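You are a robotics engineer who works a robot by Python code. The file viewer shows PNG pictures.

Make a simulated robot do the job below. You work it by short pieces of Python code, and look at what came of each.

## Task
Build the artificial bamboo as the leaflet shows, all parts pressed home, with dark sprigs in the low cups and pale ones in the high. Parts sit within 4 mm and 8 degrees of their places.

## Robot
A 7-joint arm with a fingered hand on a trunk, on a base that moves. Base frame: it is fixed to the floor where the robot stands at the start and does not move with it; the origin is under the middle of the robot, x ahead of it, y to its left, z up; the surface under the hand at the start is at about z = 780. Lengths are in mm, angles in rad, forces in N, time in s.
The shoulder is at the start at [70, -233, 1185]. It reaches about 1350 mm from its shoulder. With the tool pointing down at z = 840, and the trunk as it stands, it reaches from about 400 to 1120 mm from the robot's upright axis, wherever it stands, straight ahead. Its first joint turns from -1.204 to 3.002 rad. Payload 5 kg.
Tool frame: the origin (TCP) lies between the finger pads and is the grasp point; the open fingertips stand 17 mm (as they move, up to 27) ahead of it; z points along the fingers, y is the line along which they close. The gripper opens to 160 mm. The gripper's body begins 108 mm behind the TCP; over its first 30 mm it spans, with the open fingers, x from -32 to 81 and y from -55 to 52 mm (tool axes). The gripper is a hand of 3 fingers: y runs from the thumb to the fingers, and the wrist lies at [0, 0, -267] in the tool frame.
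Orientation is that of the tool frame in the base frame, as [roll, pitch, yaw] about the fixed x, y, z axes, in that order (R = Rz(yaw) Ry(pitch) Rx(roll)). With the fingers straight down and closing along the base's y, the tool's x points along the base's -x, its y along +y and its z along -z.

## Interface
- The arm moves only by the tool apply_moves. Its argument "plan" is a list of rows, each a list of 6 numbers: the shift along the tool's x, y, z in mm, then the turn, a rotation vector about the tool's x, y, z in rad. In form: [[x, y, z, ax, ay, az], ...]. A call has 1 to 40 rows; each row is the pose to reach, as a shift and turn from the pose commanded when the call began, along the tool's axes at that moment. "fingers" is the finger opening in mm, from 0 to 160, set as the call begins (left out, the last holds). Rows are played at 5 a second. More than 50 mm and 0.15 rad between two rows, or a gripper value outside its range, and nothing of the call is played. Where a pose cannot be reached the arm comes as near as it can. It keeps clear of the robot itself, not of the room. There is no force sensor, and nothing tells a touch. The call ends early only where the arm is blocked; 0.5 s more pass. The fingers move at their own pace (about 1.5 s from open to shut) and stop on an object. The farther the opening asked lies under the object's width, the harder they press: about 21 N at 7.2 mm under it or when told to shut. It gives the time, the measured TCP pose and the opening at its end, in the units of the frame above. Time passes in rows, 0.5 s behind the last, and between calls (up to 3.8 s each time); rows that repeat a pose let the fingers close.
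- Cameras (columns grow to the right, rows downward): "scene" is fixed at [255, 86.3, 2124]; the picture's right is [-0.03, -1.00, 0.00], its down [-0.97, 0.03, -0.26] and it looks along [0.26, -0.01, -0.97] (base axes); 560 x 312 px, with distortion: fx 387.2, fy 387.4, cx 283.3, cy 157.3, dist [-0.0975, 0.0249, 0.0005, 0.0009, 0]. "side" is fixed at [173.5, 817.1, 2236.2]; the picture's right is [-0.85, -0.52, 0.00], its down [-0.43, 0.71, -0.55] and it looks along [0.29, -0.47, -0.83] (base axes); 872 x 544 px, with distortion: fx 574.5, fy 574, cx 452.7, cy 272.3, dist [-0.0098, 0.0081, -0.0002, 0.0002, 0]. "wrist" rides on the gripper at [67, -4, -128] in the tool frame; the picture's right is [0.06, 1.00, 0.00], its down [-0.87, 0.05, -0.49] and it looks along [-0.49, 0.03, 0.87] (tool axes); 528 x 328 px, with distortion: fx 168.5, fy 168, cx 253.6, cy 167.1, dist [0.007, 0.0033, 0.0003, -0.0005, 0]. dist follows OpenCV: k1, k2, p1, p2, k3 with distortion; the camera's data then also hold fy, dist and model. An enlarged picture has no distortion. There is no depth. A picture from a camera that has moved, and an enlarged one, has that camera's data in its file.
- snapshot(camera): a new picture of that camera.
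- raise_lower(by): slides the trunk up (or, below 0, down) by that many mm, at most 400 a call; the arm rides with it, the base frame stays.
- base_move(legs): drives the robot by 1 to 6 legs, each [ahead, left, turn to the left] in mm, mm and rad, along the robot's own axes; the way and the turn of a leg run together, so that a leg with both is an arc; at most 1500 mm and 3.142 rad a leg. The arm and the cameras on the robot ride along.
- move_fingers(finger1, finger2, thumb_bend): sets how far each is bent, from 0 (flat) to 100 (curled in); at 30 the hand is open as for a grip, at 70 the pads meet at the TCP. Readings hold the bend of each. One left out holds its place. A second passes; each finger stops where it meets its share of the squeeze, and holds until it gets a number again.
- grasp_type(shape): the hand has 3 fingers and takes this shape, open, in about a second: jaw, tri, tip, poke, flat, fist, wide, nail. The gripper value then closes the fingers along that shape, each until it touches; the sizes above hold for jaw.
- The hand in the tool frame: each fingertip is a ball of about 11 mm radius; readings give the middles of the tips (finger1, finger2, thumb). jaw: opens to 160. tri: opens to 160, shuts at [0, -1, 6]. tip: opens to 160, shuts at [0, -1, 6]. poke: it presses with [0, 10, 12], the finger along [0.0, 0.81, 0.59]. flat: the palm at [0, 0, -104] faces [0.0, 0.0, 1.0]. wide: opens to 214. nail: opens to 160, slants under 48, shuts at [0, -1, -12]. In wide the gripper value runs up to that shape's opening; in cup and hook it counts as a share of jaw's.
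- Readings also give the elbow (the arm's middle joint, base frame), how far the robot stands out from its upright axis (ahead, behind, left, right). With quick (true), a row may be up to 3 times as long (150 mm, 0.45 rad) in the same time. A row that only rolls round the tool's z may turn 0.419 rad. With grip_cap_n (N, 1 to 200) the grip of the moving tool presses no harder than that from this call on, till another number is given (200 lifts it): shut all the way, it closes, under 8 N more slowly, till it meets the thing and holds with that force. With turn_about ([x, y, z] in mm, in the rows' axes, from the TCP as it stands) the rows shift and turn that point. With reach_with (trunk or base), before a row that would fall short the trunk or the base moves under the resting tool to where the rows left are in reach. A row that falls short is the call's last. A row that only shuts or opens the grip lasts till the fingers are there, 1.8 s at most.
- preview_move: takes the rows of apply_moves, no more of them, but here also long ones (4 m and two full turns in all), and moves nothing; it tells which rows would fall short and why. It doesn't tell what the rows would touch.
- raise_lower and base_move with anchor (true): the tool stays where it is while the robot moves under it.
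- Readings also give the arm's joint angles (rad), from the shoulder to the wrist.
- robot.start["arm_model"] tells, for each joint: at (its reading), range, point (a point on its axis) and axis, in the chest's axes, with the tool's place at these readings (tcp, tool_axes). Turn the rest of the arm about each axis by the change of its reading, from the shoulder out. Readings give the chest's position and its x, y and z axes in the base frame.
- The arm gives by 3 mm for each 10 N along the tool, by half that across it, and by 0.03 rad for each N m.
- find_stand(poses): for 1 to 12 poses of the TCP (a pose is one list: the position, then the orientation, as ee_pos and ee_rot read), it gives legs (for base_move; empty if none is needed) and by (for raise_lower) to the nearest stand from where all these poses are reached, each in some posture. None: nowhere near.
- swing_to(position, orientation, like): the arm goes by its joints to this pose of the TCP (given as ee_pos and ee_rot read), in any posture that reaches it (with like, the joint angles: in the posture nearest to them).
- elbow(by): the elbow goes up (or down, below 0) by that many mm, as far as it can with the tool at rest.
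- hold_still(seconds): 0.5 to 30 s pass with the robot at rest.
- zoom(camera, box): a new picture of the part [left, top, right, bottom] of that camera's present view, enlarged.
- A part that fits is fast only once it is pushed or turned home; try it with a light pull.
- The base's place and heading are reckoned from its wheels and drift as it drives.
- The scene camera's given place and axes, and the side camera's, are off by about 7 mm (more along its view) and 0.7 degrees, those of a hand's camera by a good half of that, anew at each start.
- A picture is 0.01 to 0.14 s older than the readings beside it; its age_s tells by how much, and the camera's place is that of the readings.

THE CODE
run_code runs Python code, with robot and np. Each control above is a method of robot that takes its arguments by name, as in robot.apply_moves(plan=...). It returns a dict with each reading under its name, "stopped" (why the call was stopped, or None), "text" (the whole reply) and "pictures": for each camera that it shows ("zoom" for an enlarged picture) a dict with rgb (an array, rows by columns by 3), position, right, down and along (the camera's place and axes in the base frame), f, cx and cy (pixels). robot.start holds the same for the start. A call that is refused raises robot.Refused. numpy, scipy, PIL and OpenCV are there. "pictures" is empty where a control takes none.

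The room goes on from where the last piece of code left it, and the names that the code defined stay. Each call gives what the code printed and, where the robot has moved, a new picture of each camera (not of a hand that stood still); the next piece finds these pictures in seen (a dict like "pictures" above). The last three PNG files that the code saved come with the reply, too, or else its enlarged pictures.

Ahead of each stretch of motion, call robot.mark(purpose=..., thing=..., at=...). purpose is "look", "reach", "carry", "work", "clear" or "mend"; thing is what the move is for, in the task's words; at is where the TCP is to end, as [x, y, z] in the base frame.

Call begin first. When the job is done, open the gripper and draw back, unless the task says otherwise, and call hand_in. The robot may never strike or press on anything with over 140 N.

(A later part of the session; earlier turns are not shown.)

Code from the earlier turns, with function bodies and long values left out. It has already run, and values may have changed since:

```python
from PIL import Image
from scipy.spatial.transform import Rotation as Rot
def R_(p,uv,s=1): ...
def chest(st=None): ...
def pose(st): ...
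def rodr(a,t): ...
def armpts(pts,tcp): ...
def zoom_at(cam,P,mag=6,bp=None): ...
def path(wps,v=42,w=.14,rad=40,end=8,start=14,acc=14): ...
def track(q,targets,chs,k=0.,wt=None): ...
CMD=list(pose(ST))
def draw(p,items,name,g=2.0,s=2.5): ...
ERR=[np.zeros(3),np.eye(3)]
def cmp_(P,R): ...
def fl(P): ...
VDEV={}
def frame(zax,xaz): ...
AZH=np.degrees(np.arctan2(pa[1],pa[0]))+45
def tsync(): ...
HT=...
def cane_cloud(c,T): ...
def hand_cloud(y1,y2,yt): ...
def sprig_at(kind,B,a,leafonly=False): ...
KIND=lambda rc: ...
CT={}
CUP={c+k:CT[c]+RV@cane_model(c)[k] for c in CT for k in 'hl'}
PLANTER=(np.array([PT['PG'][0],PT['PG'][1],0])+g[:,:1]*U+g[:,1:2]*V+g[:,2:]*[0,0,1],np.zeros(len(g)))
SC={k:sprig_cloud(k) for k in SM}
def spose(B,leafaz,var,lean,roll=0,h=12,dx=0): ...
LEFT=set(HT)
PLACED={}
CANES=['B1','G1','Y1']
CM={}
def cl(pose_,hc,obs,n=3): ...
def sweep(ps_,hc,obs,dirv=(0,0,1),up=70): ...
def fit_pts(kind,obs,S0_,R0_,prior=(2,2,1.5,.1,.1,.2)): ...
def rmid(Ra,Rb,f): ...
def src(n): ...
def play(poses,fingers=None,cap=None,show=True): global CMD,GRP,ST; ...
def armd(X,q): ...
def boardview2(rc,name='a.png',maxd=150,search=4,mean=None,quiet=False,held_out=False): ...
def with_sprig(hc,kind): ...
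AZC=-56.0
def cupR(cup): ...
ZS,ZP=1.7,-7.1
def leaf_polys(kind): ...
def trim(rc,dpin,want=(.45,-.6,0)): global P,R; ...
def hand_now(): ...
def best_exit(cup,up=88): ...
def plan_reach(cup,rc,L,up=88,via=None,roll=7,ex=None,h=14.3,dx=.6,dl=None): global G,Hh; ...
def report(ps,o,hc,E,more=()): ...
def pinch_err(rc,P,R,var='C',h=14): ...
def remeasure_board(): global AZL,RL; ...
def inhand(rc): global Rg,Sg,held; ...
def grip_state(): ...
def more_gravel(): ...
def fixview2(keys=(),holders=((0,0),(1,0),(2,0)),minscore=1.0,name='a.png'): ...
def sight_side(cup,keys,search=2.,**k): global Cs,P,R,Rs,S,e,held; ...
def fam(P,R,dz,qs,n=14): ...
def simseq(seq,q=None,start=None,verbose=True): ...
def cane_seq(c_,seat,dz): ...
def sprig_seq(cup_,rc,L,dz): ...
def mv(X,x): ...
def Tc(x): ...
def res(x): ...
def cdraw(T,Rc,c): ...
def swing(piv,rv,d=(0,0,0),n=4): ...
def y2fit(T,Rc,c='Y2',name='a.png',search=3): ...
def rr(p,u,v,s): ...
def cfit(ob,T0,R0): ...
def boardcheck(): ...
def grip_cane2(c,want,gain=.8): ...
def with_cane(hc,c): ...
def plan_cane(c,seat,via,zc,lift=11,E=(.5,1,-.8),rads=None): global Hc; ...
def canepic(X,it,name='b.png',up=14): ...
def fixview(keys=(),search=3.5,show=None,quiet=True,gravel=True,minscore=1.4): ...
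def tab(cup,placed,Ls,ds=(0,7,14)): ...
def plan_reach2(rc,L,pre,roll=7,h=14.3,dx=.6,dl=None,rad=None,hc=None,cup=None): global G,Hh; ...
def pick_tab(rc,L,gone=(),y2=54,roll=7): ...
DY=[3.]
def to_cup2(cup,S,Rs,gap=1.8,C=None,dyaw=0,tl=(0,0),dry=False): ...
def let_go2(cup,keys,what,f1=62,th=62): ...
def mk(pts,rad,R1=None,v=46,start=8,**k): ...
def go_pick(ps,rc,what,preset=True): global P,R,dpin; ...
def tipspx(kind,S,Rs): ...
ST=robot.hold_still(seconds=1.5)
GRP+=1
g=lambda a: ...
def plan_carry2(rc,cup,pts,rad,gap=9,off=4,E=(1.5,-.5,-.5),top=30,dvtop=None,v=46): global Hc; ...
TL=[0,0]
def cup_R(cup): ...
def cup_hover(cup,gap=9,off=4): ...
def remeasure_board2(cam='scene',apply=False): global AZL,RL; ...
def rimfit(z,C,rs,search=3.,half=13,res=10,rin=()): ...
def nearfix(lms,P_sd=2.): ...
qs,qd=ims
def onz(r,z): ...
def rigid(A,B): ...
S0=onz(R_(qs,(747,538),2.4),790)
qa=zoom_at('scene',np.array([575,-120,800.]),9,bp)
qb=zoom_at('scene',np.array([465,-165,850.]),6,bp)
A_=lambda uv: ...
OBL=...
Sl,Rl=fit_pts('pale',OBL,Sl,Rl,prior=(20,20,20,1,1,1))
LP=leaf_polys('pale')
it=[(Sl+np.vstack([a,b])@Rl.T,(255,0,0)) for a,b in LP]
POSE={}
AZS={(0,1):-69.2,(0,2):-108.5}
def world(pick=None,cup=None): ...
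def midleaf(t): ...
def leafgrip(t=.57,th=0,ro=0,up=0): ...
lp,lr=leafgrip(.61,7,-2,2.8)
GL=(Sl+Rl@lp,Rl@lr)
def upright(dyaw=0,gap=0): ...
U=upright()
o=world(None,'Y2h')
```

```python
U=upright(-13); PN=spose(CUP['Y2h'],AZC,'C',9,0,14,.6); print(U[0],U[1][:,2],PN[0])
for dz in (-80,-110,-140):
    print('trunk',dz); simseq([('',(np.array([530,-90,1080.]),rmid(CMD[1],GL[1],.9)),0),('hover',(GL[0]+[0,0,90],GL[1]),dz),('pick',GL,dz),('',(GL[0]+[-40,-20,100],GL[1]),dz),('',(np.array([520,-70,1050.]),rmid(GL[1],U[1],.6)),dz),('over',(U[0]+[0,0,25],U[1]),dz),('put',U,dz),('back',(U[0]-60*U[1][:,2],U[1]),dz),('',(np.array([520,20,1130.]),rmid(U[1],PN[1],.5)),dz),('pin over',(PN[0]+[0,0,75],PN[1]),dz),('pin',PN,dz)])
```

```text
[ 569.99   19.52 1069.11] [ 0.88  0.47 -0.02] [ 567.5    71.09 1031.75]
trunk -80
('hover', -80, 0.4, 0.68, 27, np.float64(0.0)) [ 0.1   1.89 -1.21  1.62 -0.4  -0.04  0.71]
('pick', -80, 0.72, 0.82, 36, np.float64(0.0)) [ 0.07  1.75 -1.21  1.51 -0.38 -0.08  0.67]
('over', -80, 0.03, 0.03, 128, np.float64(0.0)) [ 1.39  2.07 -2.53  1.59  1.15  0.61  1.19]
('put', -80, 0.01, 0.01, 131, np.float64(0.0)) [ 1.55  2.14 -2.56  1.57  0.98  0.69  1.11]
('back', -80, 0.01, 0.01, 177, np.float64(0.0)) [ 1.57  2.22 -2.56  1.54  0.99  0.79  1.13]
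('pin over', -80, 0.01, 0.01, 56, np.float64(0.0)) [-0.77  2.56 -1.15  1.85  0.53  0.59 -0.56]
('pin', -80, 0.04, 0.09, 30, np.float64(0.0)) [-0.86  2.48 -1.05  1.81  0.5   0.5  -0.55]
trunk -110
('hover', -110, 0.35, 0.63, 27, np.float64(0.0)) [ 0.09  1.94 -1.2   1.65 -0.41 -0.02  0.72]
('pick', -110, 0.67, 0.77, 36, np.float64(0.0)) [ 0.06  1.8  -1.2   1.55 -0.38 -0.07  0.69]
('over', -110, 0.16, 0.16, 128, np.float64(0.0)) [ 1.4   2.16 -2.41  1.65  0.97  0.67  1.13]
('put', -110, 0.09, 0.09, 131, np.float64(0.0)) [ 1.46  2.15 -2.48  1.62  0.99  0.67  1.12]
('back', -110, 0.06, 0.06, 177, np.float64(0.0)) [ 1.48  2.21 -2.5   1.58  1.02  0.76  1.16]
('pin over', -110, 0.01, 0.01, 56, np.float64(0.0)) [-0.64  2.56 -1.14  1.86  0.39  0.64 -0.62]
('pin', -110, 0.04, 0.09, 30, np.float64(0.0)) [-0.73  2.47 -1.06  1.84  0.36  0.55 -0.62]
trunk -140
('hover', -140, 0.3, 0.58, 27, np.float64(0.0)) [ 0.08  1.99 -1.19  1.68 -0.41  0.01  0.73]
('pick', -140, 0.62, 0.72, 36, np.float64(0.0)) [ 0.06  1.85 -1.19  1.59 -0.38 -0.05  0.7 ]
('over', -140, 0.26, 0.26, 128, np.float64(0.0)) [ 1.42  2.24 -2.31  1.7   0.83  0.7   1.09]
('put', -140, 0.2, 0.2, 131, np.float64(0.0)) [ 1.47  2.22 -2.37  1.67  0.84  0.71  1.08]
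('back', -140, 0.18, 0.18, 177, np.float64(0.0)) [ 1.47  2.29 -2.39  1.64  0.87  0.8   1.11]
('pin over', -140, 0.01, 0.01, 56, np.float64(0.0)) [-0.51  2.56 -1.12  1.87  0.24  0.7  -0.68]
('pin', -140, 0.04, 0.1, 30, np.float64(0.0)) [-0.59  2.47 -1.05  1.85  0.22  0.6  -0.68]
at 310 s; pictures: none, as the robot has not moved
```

```python
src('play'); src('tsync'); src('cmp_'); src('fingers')
tsync(); C0=CMD[0].copy(); HV=(GL[0]+[-8,-8,62],GL[1]); top=HV[0]+[0,0,140]
ps=mk([(C0+[-4,-4,30],0),((530,-20,1075),.35),((555,-110,1045),.95),(top,1)],[15,50,40],R1=GL[1],start=14)
o=world(None,None); o['lying']=(Sl+SC['pale'][0]@(Rl@rodr([0,1,0],-.045)).T,SC['pale'][1])
report(ps,o,hand_now(),ERR[0]); report(ps[2:],o,hand_cloud(23,23,-24),ERR[0])
print(sweep(HV,hand_cloud(23,23,-24),o,up=140),[armd((HV[0]+[0,0,z],HV[1]),np.array([0.15,1.75,-1.27,1.57,-0.39,-0.13,0.68])) for z in (0,50,100,140)])
```

```text
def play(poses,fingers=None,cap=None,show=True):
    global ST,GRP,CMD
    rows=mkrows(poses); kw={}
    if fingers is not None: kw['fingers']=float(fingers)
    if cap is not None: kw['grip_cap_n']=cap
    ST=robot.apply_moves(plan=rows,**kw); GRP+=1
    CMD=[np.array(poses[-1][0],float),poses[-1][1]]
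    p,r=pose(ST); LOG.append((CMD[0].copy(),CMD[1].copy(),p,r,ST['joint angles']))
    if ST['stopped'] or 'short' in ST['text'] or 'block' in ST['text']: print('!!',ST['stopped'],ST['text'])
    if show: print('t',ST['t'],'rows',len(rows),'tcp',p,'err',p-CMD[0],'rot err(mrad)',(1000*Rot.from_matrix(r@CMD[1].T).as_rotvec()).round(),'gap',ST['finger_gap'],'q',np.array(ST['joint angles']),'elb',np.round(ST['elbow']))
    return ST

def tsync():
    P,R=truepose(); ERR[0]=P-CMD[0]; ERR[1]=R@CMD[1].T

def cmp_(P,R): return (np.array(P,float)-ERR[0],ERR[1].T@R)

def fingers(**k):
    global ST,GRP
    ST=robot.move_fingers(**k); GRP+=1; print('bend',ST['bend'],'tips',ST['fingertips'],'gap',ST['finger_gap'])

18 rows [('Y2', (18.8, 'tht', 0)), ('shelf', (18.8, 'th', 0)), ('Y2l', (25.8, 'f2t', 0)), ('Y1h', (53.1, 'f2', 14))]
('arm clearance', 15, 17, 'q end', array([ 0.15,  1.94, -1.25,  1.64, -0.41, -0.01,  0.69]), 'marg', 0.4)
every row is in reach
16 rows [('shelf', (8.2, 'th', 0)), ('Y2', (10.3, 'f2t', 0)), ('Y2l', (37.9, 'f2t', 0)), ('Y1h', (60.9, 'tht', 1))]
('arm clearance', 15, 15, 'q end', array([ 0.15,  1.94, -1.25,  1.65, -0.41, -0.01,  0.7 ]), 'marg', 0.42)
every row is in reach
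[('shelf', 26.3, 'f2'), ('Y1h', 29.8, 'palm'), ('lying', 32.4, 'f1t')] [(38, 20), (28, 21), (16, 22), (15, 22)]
at 310 s; pictures: scene, wrist, side
```

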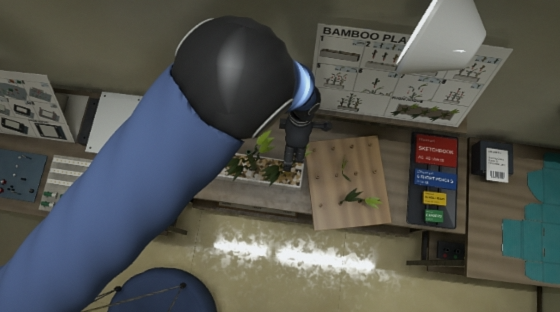

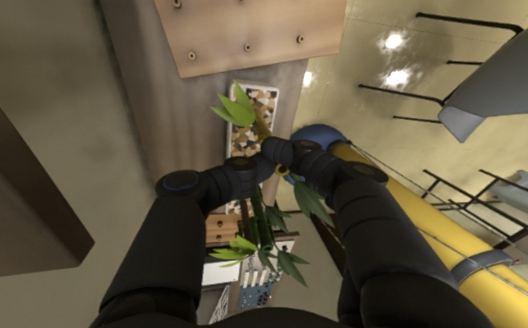

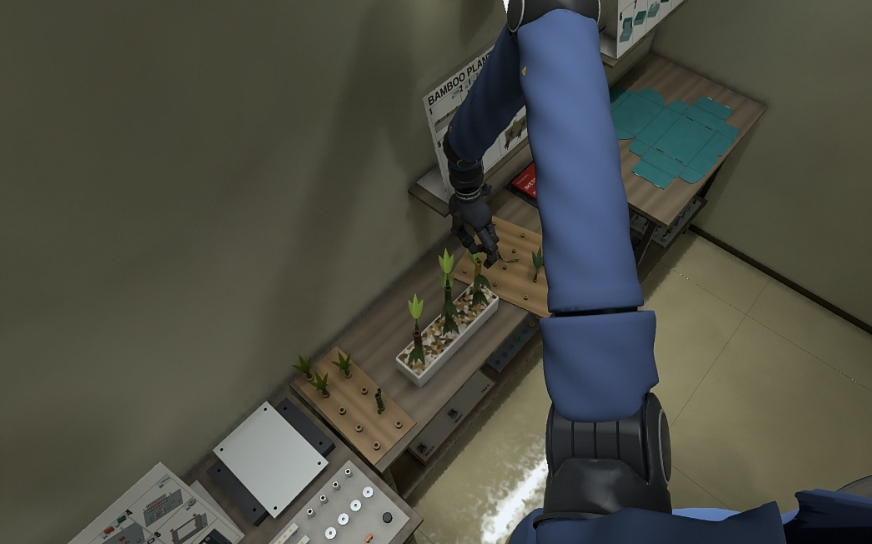

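```python
HV=(GL[0]+[-22,-8,62],GL[1]); top=HV[0]+[0,0,140]
ps=mk([(C0+[-6,-4,28],0),((530,-20,1072),.35),((550,-105,1045),.92),(top,1)],[15,50,40],R1=GL[1],start=14)
report(ps,o,hand_now(),ERR[0]); print(sweep(HV,hand_cloud(23,23,-24),o,up=140))
def trunk(by,**k):
    global ST,GRP
    z0=pose(ST)[0][2]; c0=chest(ST)[0][2]; ST=robot.raise_lower(by=by,**k); GRP+=1
    if not k.get('anchor'): CMD[0]=CMD[0]+[0,0,chest(ST)[0][2]-c0]
    print('trunk moved',round(chest(ST)[0][2]-c0,1),'tcp',pose(ST)[0],'err',pose(ST)[0]-CMD[0],ST['stopped'],'q',np.array(ST['joint angles']))
robot.mark(purpose='mend',thing='fallen pale sprig',at=fl(GL[0]))
play(ps,fingers=24); trunk(-140); print(ST['fingertips'],ST['bend'])
```

```text
18 rows [('Y2', (18.5, 'tht', 0)), ('shelf', (19.5, 'th', 0)), ('Y2l', (25.6, 'f2t', 0)), ('Y1h', (51.9, 'f2', 15))]
('arm clearance', 29, 17, 'q end', array([ 0.16,  1.95, -1.28,  1.67, -0.39, -0.02,  0.7 ]), 'marg', 0.4)
every row is in reach
[('Y1h', 31.7, 'palm'), ('lying', 33.0, 'f2t'), ('shelf', 39.6, 'f2')]
t 313.6 rows 18 tcp [ 574.9 -120.2 1017.2] err [0.18 2.59 0.09] rot err(mrad) [-0. -3. -2.] gap 24.6 q [ 0.15  1.97 -1.28  1.69 -0.38 -0.04  0.71] elb [ 292.   51. 1724.]
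trunk moved -138.3 tcp [ 574.5 -122.   878.2] err [-0.22  0.79 -0.61] None q [ 0.15  1.97 -1.28  1.69 -0.38 -0.04  0.7 ]
[[15.1, 22.2, 5.7], [-15.1, 22.5, 6.3], [-0.2, -24.1, 5.2]] [64.0, 64.0, 64.0]
at 316 s; pictures: scene, wrist, side
```

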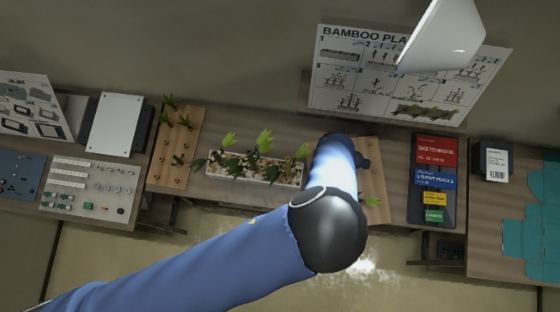

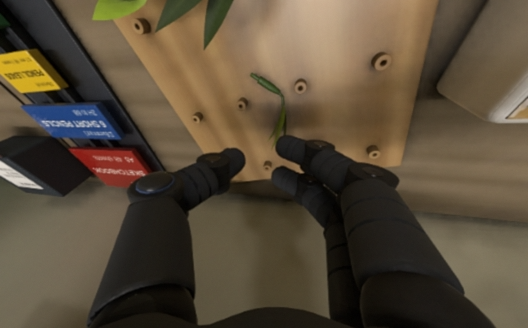

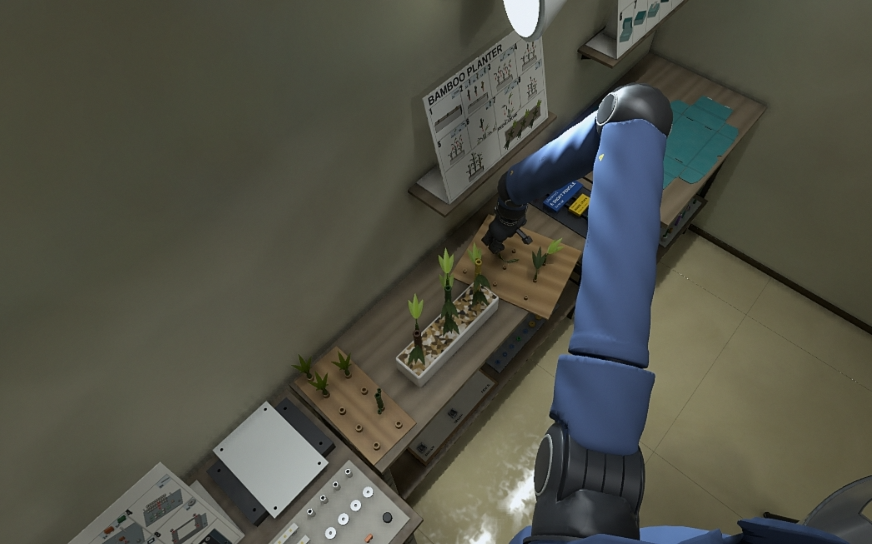

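```python
P,R=boardview2((1,1),name='c.png',search=5); tsync()
def lyingpic(S,Rs,name='b.png',side=True):
    it=[(S+np.vstack([a,b])@Rs.T,(255,0,0)) for a,b in LP]+[(np.array([S+Rs@[0,0,z] for z in (ZP,ZS,28)]),(0,255,255))]
    lyingpic.q=q=zoom_at('wrist',S+Rs@[15,0,35],3.2); A=[draw(q,it,None,3.5,2.5)[:816,300:1020]]
    lyingpic.s=s=zoom_at('side',S+Rs@[20,0,35],13); A.append(draw(s,it,None,3,1.5)[:816,300:1000]); Image.fromarray(np.hstack(A)).save(name)
lyingpic(Sl,Rl)
```

```text
(1, 1) [0. 0.] (0.89, 0.63); (1, 2) [0.1 0. ] (0.78, 0.68); (1, 0) [0. 0.] (0.9, 0.72); (2, 1) [0.1 1.2] (0.08, 0.17); (2, 2) [ 0.1 -0.1] (0.83, 0.58); (2, 0) [0.1 0.1] (0.75, 0.64); (1, 3) [0.  0.1] (0.75, 0.65); 
view dev [-1.64 -0.37  2.91] [ 1.2 -1.8 -0.5] cost 1.4 n 6 true-cmd [ 1.17 -0.44 -2.47] [-3. -2. -1.]
at 316 s; pictures: c.png, b.png
```

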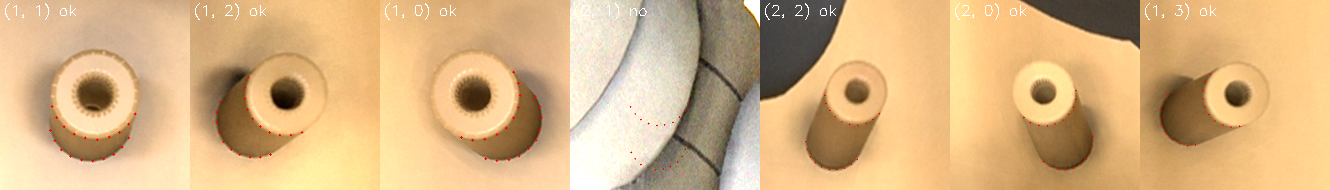

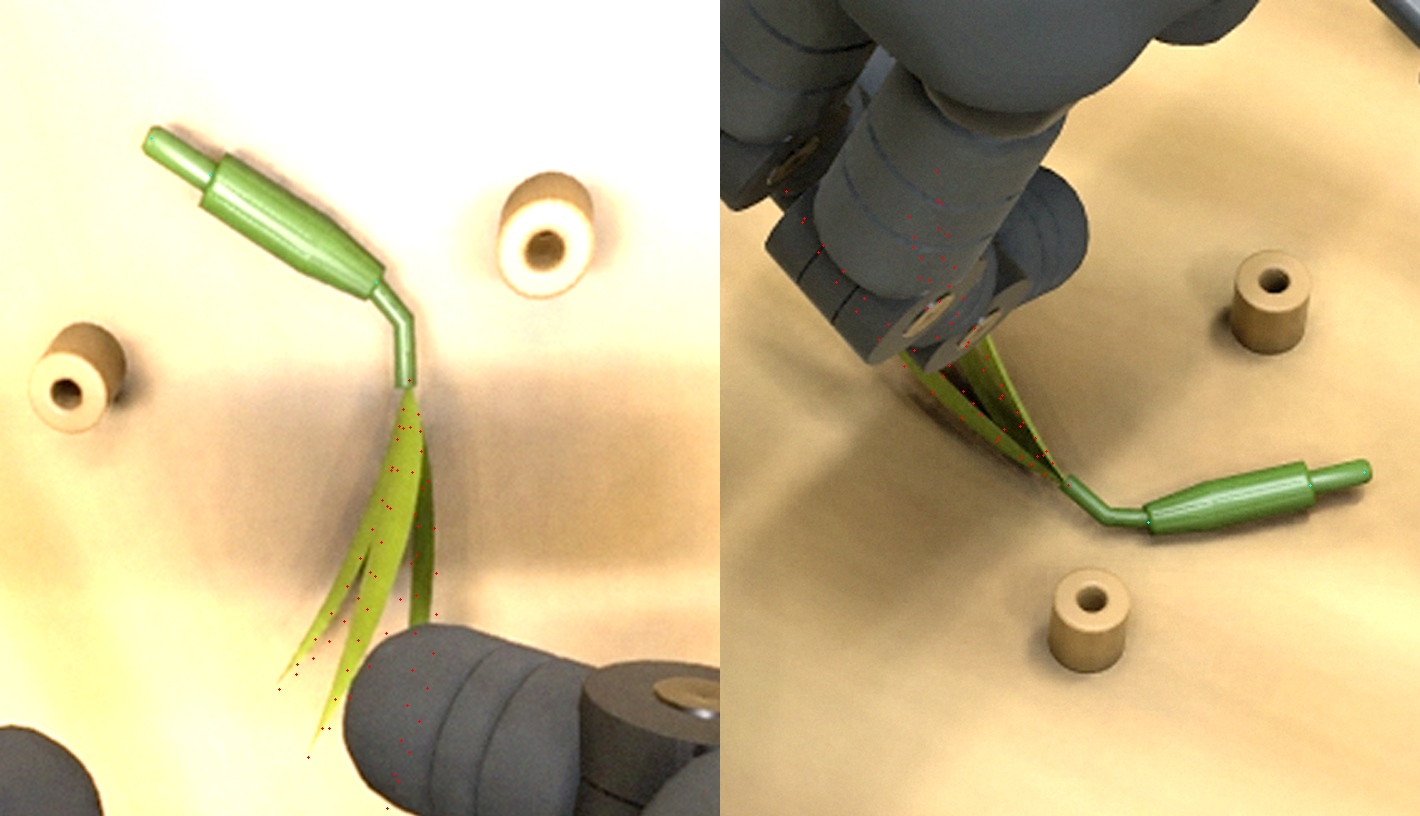

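```python
Xl=np.vstack([a*f+b*(1-f) for a,b in LP for f in (0,.25,.5,.75,1)]); LEAFC=(np.vstack([Xl,SC['pale'][0][:11]]),np.r_[np.full(len(Xl),.7),SC['pale'][1][:11]])
o=world(None,None); o['lying']=(Sl+LEAFC[0]@Rl.T,LEAFC[1])
ps=path([cmp_(GL[0]-34*GL[1][:,2]+[0,0,2],GL[1]),cmp_(GL[0]+[0,0,.5],GL[1])],v=20,rad=12,end=5,start=10)
report(ps,o,hand_now(),ERR[0])
r=min(cl((p+ERR[0],r_),hand_now(),{'l':o['lying']},3)[0][1] for p,r_ in ps); assert r>2.5
vd=VDEV[GRP].copy(); play(ps); P,R=boardview2((1,1),mean=vd,name='c.png',search=3.5); tsync()
print('off',GL[1].T@(P-GL[0]),'ball heights',[round((P+R@np.array(x))[2]-786.3,1) for x in ST['fingertips']],'balls in sprig axes',[(Rl.T@(P+R@np.array(x)-Sl)).round(1) for x in ST['fingertips']]); lyingpic(Sl,Rl)
```

```text
5 rows [('lying', (2.1, 'tht', 3)), ('board', (4.9, 'f1t', 4)), ('Y1h', (15.6, 'palm', 1))]
('arm clearance', 37, 4, 'q end', array([ 0.14,  1.84, -1.24,  1.58, -0.41, -0.05,  0.68]), 'marg', 0.63)
every row is in reach
t 317.3 rows 5 tcp [ 596.9 -112.3  816.3] err [ 1.35  2.04 -1.77] rot err(mrad) [-2. -3. -1.] gap 24.6 q [ 0.14  1.85 -1.24  1.6  -0.41 -0.07  0.69] elb [ 311.   39. 1526.]
(1, 1) [0. 0.] (0.85, 0.65); (1, 2) [-0.1  0. ] (0.76, 0.61); (1, 0) [0.1 0. ] (0.85, 0.7); (2, 1) [0.5 0.8] (0.12, 0.07); (2, 2) [ 0.  -0.1] (0.9, 0.53); (2, 0) [-0.1 -0.1] (0.43, 0.02); (1, 3) [-0.1  0.1] (0.82, 0.56); 
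view dev [-2.51  0.45  2.53] [ 0.8 -1.  -2.8] cost 0.6 n 5 true-cmd [ 3.08  0.12 -3.9 ] [-4.  3. -1.]
off [-1.37  1.37  1.04] ball heights [np.float64(14.4), np.float64(20.9), np.float64(27.8)] balls in sprig axes [array([21.5, -4.6, 73. ]), array([48.2, -0.2, 86.4]), array([55.5, -1.6, 38.1])]
at 317 s; pictures: scene, wrist, side, c.png, b.png
```

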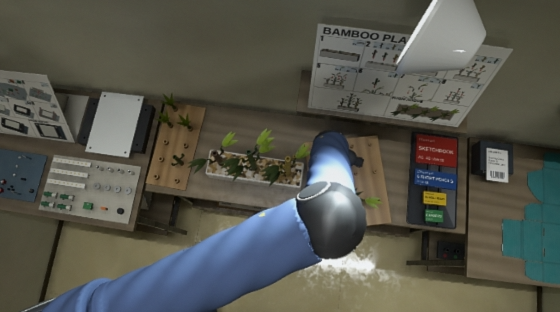

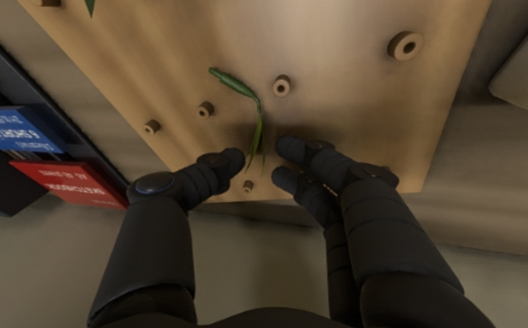

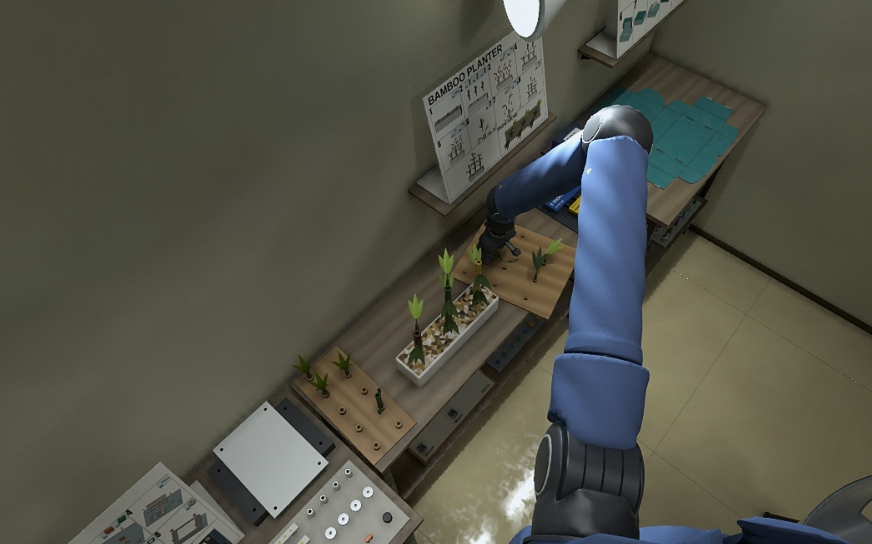

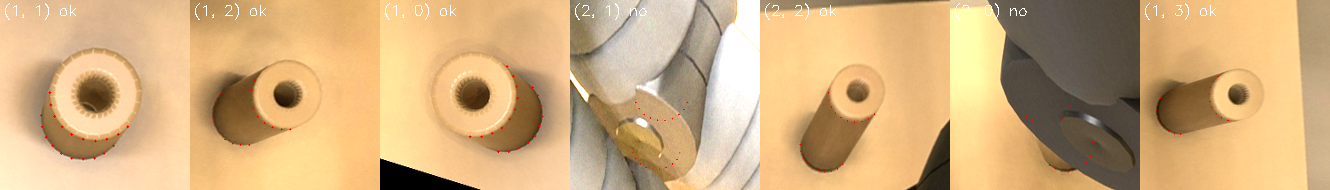

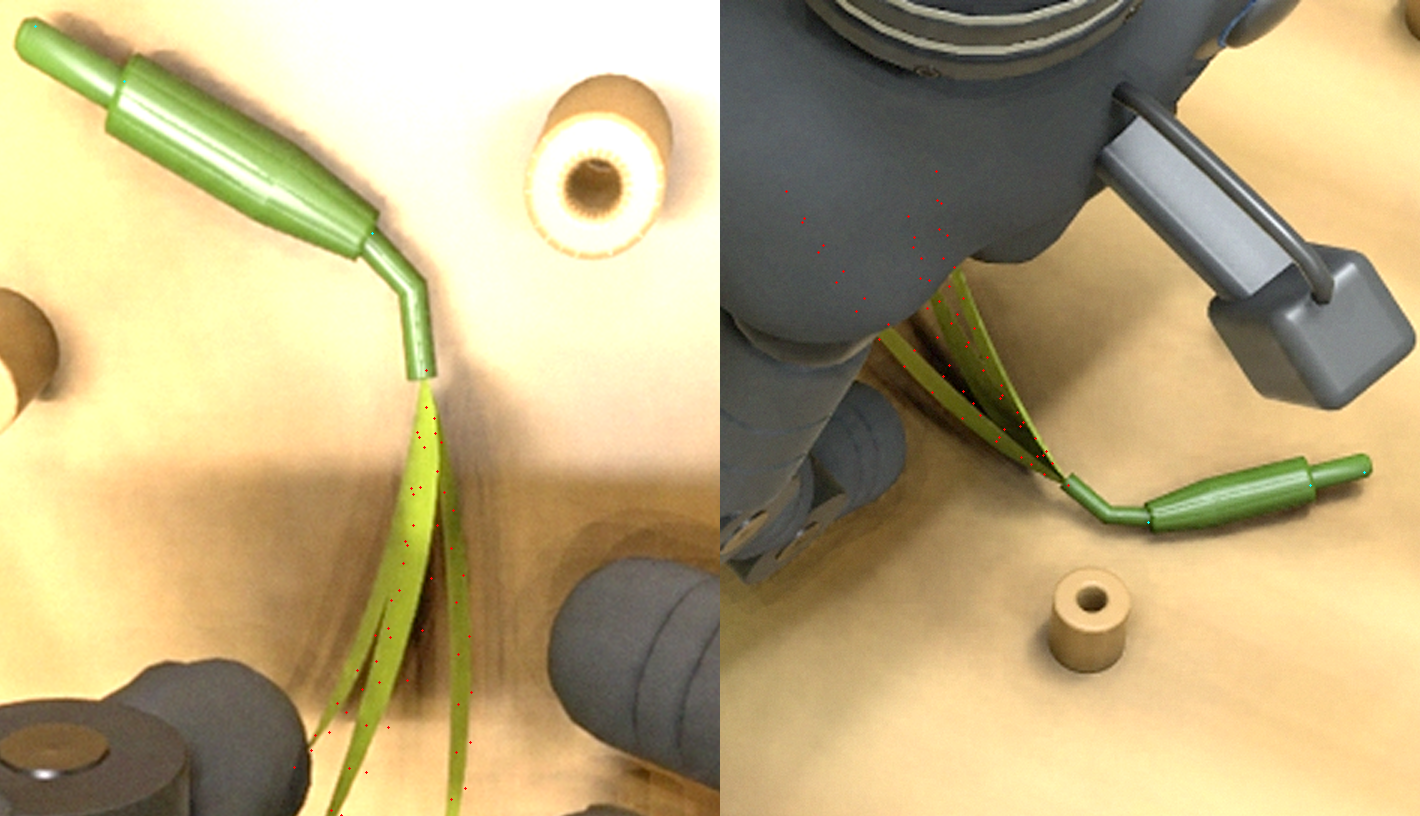

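```python
vd=VDEV[GRP].copy(); play([(CMD[0],CMD[1])],fingers=0,cap=7); print(ST['fingertips'],ST['bend'])
P,R=boardview2((1,1),mean=vd,name=None,search=3.5); lyingpic(Sl,Rl)
```

```text
t 318.4 rows 1 tcp [ 596.8 -112.   816.3] err [ 1.25  2.34 -1.77] rot err(mrad) [-2. -3. -1.] gap 5.2 q [ 0.14  1.85 -1.24  1.6  -0.41 -0.07  0.69] elb [ 311.   39. 1526.]
[[15.0, 13.9, 5.9], [-14.6, 11.6, 6.0], [0.0, -15.0, 4.9]] [68.0, 69.0, 68.0]
(1, 1) [0. 0.] (0.84, 0.64); (1, 2) [0. 0.] (0.77, 0.57); (1, 0) [0. 0.] (0.85, 0.69); (2, 1) [1.3 0.7] (0.05, 0.33); (2, 2) [ 0.1 -0.1] (0.89, 0.54); (2, 0) [ 0. -0.] (0.57, 0.27); (1, 3) [0. 0.] (0.81, 0.55); 
view dev [-2.51  0.53  2.46] [ 1.2 -0.8 -2.9] cost 0.0 n 6 true-cmd [ 3.01  0.41 -3.76] [-4.  3. -1.]
at 318 s; pictures: scene, wrist, side, b.png
```

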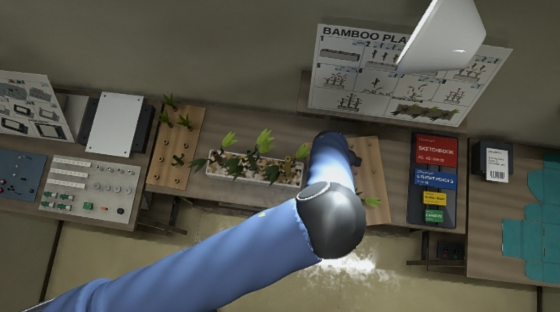

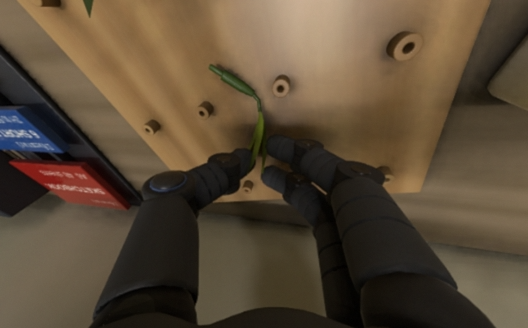

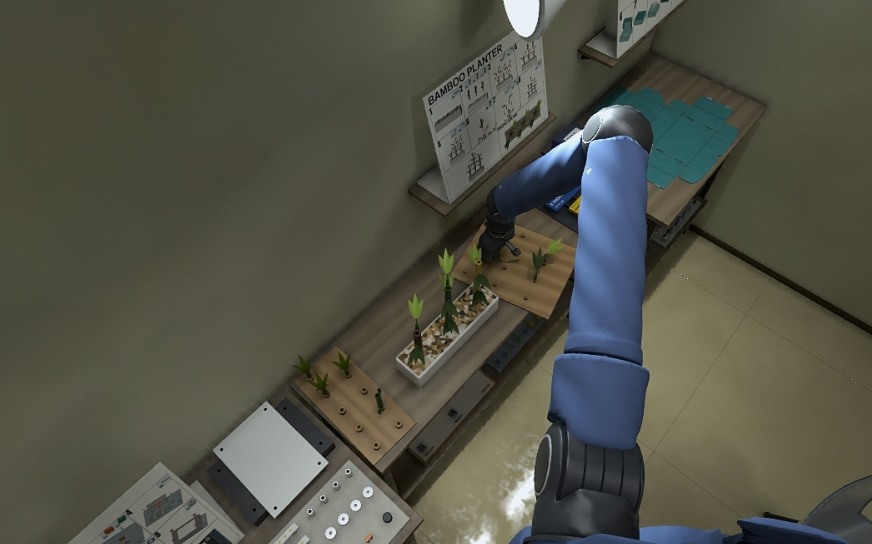

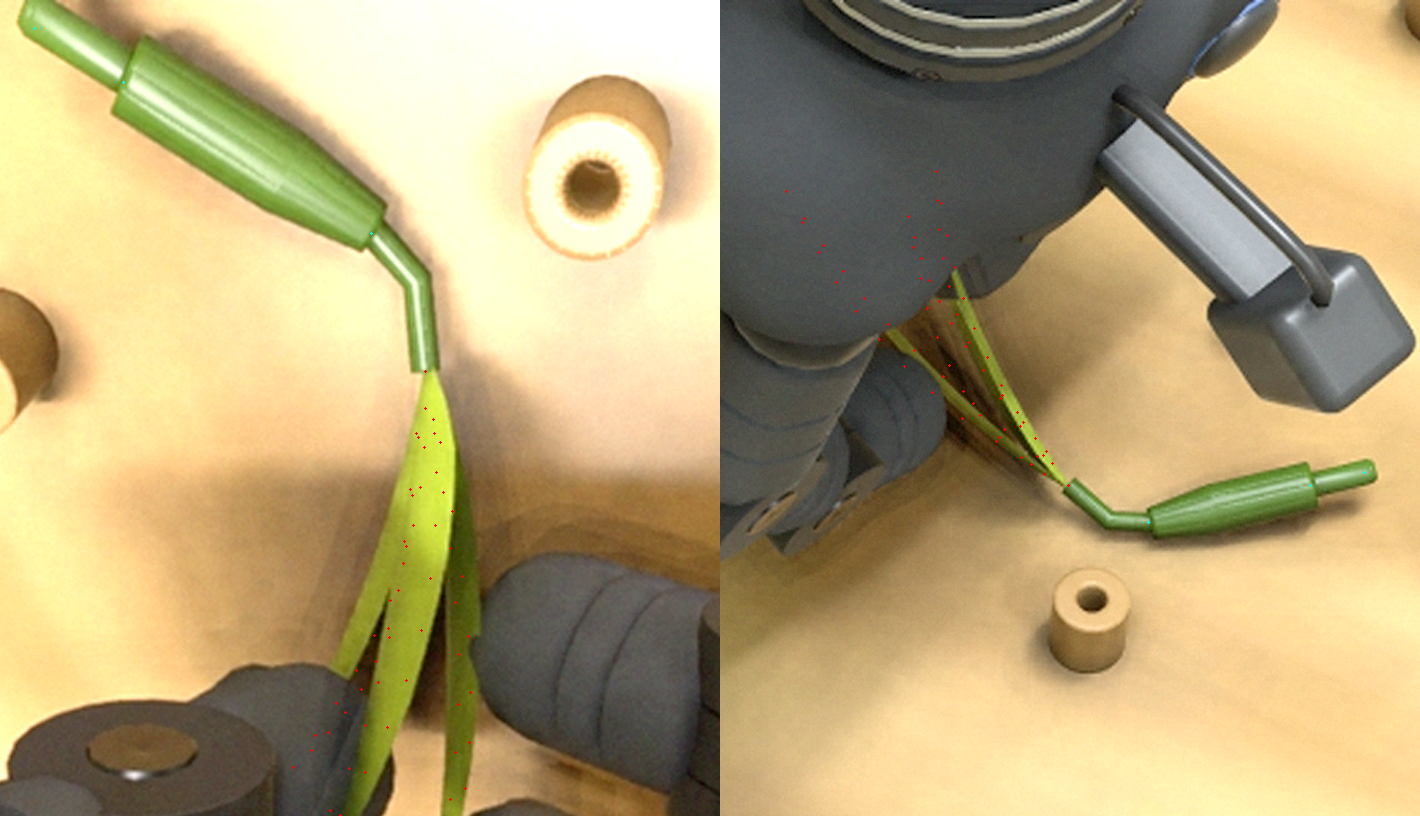

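```python
held=(R.T@(Sl-P),R.T@Rl); C0=CMD[0].copy()
play(path([(C0+[-2,-3,35],CMD[1])],v=14,start=6,end=6)); print(ST['fingertips'],ST['bend'])
P,R=boardview2((1,1),mean=vd,name=None,search=4); tsync(); S,Rs=P+R@held[0],R@held[1]
it=[(S+np.vstack([a,b])@Rs.T,(255,0,0)) for a,b in LP]+[(np.array([S+Rs@[0,0,z] for z in (ZP,ZS,28)]),(0,255,255))]
q=zoom_at('wrist',S+Rs@[22,0,38],2.1); s=zoom_at('side',S+Rs@[20,0,35],13)
Image.fromarray(np.hstack([draw(q,it,None,3.5,3)[:980,400:1200],draw(s,it,None,3,1.8)[:979,400:1200].repeat([2]+[1]*978,0)])).save('b.png')
```

```text
t 319.6 rows 4 tcp [ 593.3 -115.6  851.4] err [-0.25  1.74 -1.67] rot err(mrad) [-2. -3. -1.] gap 5.2 q [ 0.15  1.91 -1.24  1.64 -0.42 -0.05  0.7 ] elb [ 303.   45. 1556.]
[[15.0, 13.9, 5.9], [-14.6, 11.6, 6.0], [-0.6, -13.1, 4.7]] [68.0, 70.0, 69.0]
(1, 1) [ 0.  -0.1] (0.85, 0.6); (1, 2) [ 0.  -0.1] (0.72, 0.68); (1, 0) [ 0.  -0.1] (0.87, 0.72); (2, 1) [0.6 1. ] (0.05, -0.01); (2, 2) [0.1 0. ] (0.26, 0.39); (2, 0) [0.  0.1] (0.71, 0.62); (1, 3) [0. 0.] (0.79, 0.62); 
view dev [-1.23  0.7   3.7 ] [ 1.3 -2.7 -1.3] cost 0.8 n 5 true-cmd [ 1.47 -0.53 -3.38] [-5.  2. -2.]
at 320 s; pictures: scene, wrist, side, b.png
```

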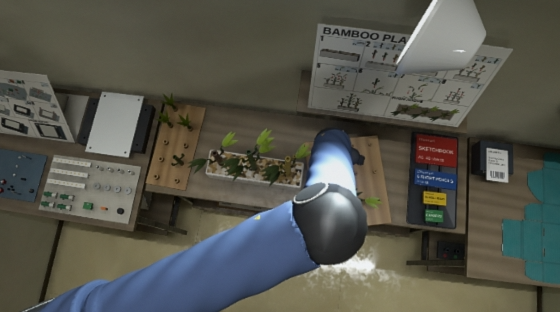

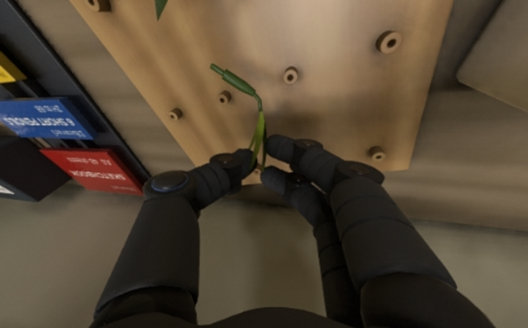

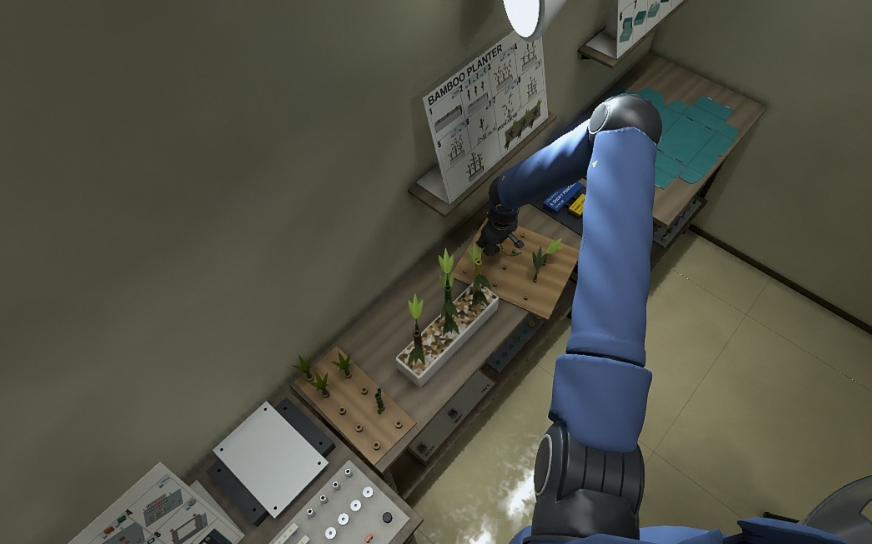

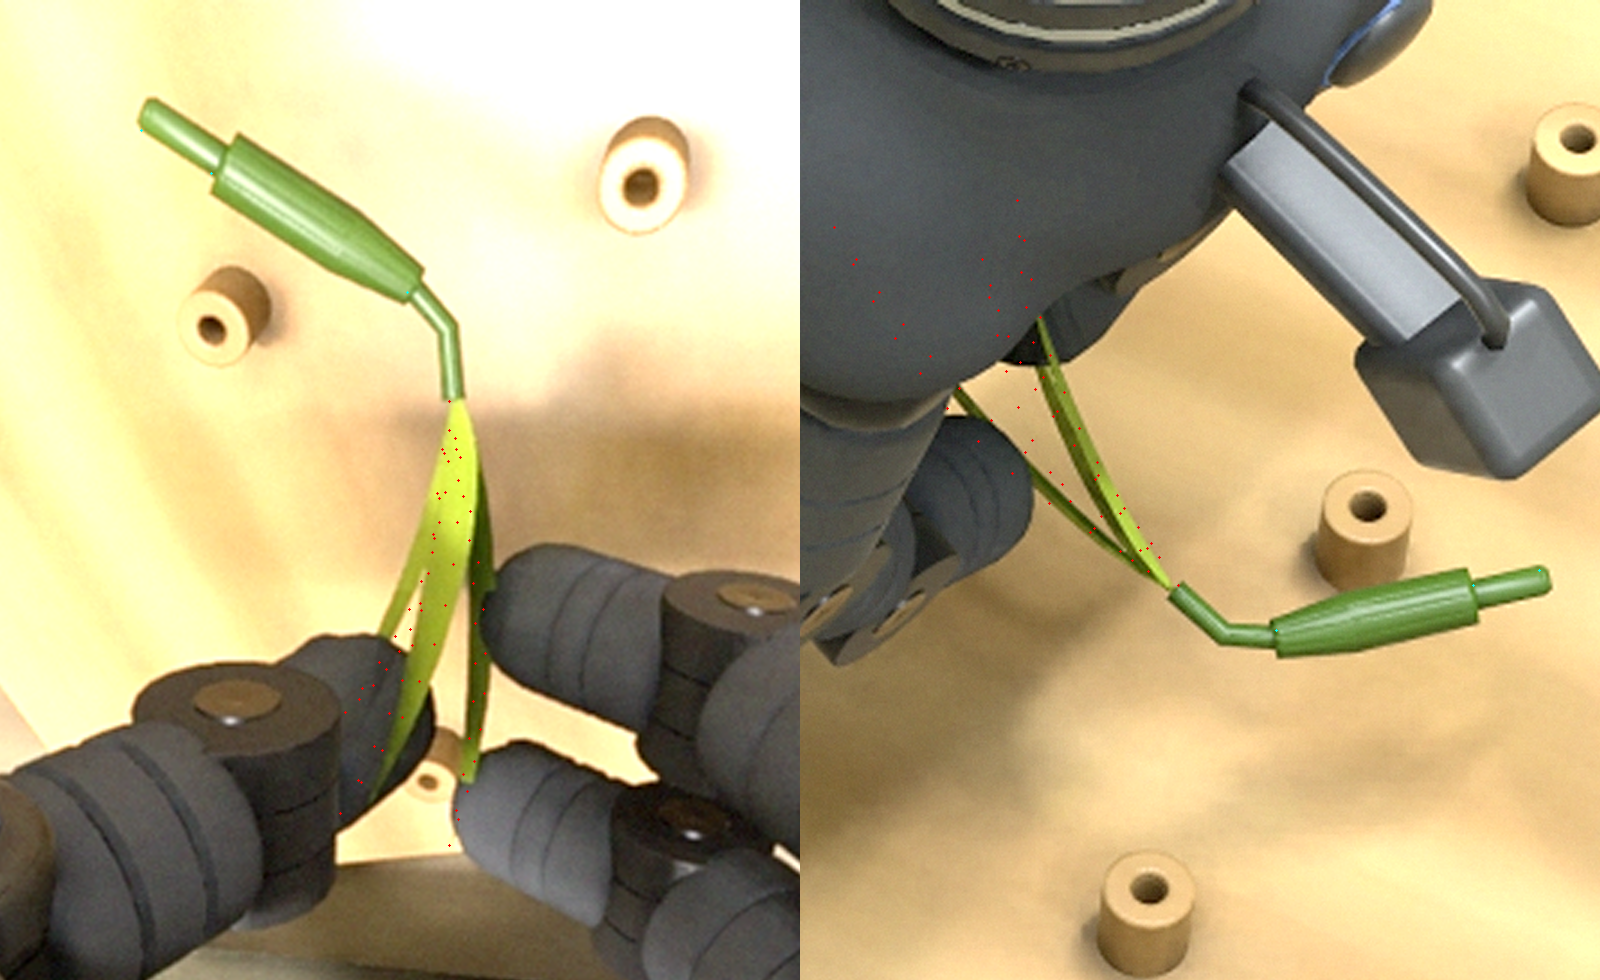

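```python
def inplane(r,S,Rs):
    o_,d=r; n=Rs[:,1]; X=o_+d*((S-o_)@n)/(d@n); return Rs.T@(X-S)
STK={'bend':inplane(A_((291,938)),Sl,Rl),'end':inplane(A_((298,843)),Sl,Rl)}; print(STK,inplane(A_((626,1261)),Sl,Rl),inplane(A_((546,1190)),Sl,Rl),inplane(A_((327,999)),Sl,Rl))
W_=lambda uv:R_(q,(uv[0]+400,uv[1]),3); D_=lambda uv:R_(s,(uv[0]-800+400,uv[1]-1),1.8)
pts_=[(0,0,ZP),(0,0,ZS),(0,0,28),tuple(STK['bend']),tuple(STK['end'])]
ob=[(p_,W_(uv),.25) for p_,uv in zip(pts_,[(149,113),(226,164),(415,285),(447,329),(454,400)])]+[(p_,D_(uv),.35) for p_,uv in zip(pts_,[(1547,579),(1472,595),(1275,637),(1222,633),(1177,589)])]
S,Rs=fit_pts('pale',ob,S,Rs,prior=(3,3,3,.15,.15,.15)); h0=held; held=(R.T@(S-P),R.T@Rs); print('chg',held[0]-h0[0],np.degrees(Rot.from_matrix(held[1]@h0[1].T).as_rotvec()))
def leafitems(S,Rs): return [(S+np.vstack([a,b])@Rs.T,(255,0,0)) for a,b in LP]+[(np.array([S+Rs@np.array(p_) for p_ in pts_]),(0,255,255))]
it=leafitems(S,Rs)
Image.fromarray(np.hstack([draw(q,it,None,3.5,3)[:979,400:1200],draw(s,it,None,3,1.8)[:979,400:1200]])).save('b.png')
print([(held[1].T@(np.array(x)-held[0])).round(1) for x in ST['fingertips']])
```

```text
{'bend': array([ 2.47,  0.  , 34.13]), 'end': array([ 9.42,  0.  , 39.17])} [ 0.27  0.   -7.16] [0.37 0.   2.3 ] [ 0.42  0.   28.14]
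resid [('pt', 0.09), ('pt', 0.83), ('pt', 0.1), ('pt', 0.11), ('pt', 0.17), ('pt', 0.77), ('pt', 0.31), ('pt', 0.46), ('pt', 0.18), ('pt', 0.55)] seat [ 523.6  -131.47  827.83] tilt [42.52 37.79] yaw -45.0 peg sd [0.32 0.69 1.39]
chg [ 1.52  1.33 -1.73] [4.6  0.67 1.39]
[array([26. , -6.9, 65.1]), array([53.1, -3.2, 76.7]), array([52. , -3.2, 48.3])]
at 320 s; pictures: b.png
```

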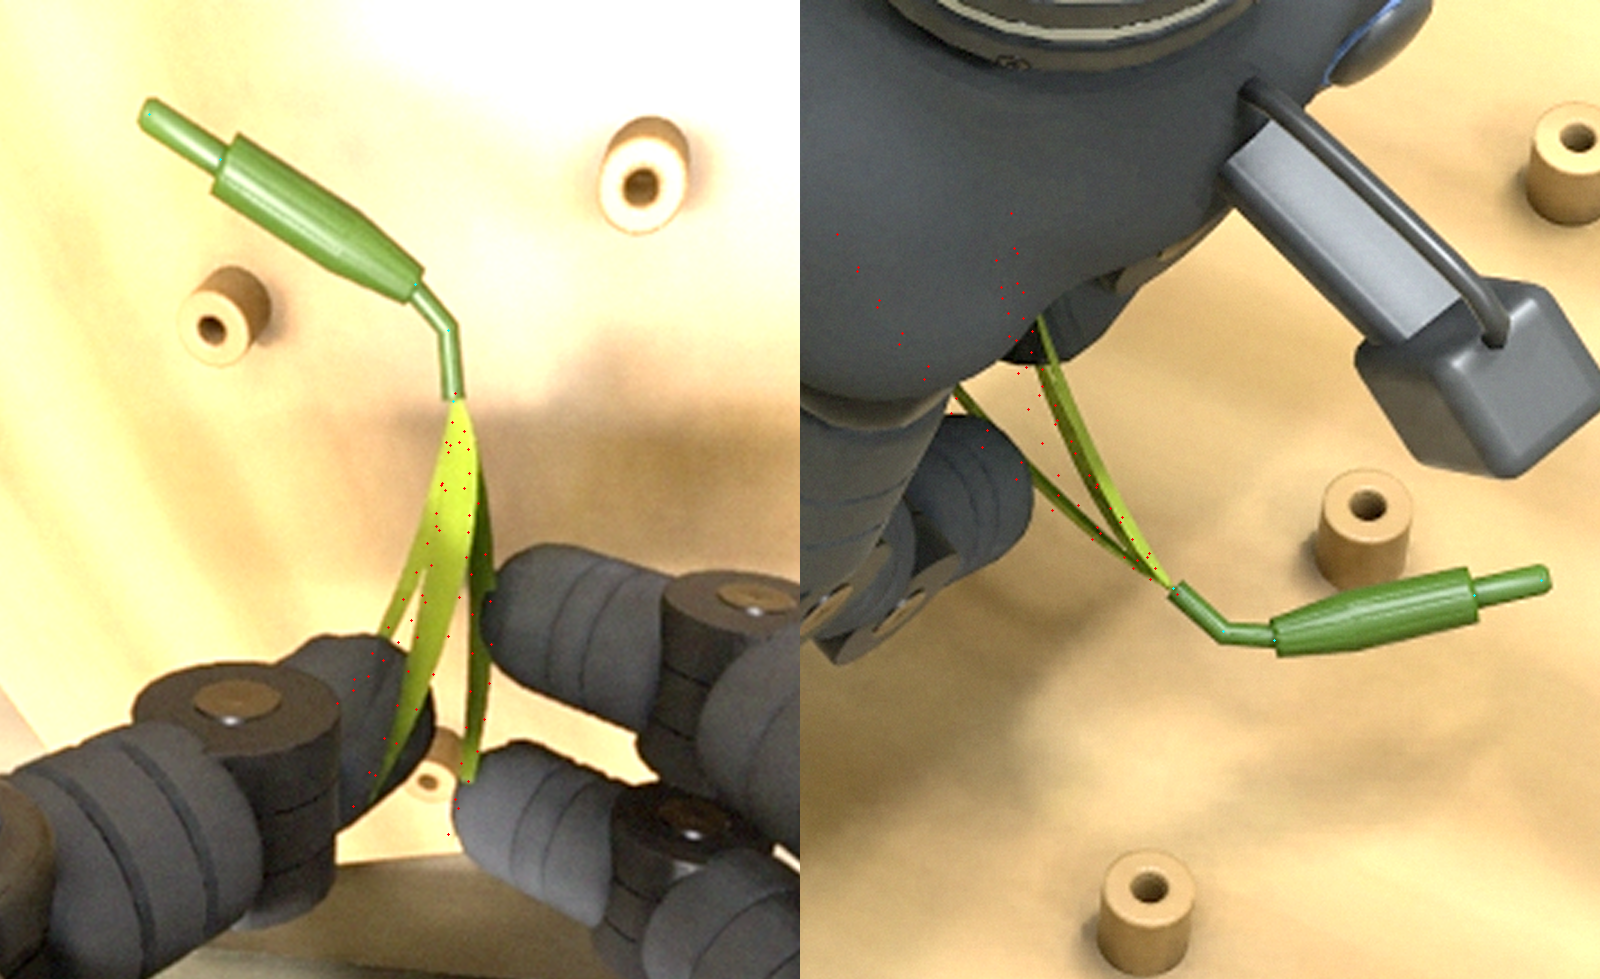

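```python
cup='Y2h'; DY[0]=-9; TL[:]=[0,0]; tsync(); C0=CMD[0].copy()
Hc=cup_hover(cup,12,2); E=np.array([1.5,-.5,-2]); Hc=(Hc[0]-E,Hc[1]); print(Hc[0],Hc[1][:,2])
o=world(None,cup)
ps=mk([(C0+[-25,-12,70],.03),((530,-105,1030),.5),(Hc[0]+[-22,-25,12],1),(Hc[0],1)],[35,60,22],R1=Hc[1],v=38,w=.11,end=6,acc=11)
report(ps,o,with_sprig(hand_now(),'pale'),E,[(Hc[0]-[0,0,22],Hc[1])])
tr=track(ST['joint angles'],ps,chest(ST)); print(tr[-1][1].round())
Xa,ra=armpts(np.array([t[1] for t in tr]),np.array([t[3] for t in tr])); print(Xa.shape,ra)
for k,(Q_,r_) in o.items():
    d=(np.linalg.norm(Xa[:,:,None]-Q_[None,None],axis=-1)-ra[None,:,None]-r_[None,None]).min()
    if d<80: print(k,round(d))
```

```text
[ 572.71   17.44 1093.31] [0.83 0.55 0.05]
22 rows [('Y2', (13.5, 'sprig', 21)), ((0, 1), (20.0, 'sprig', 1)), ('Y1h', (25.1, 'palm', 0)), ('board', (38.4, 'sprig', 0)), ('Y2l', (46.6, 'sprig', 21)), ((0, 2), (66.4, 'sprig', 2))]
('arm clearance', 40, 0, 'q end', array([ 1.66,  2.26, -2.38,  1.58,  0.73,  0.9 ,  1.05]), 'marg', 0.19)
every row is in reach
[[  86.  634. 1405.]
 [ 118.  552. 1404.]
 [  63.  393. 1399.]
 [ -37.   13. 1360.]
 [ 261. -103. 1079.]
 [ 351. -131. 1080.]
 [ 397. -100. 1083.]]
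(22, 23, 3) [80.   79.29 78.57 77.86 77.14 76.43 75.71 75.   75.   73.14 71.29 69.43 67.57 65.71 63.86 62.   62.   55.   48.   48.   45.   45.   45.  ]
Y1h 43
at 320 s; pictures: scene, wrist, side
```

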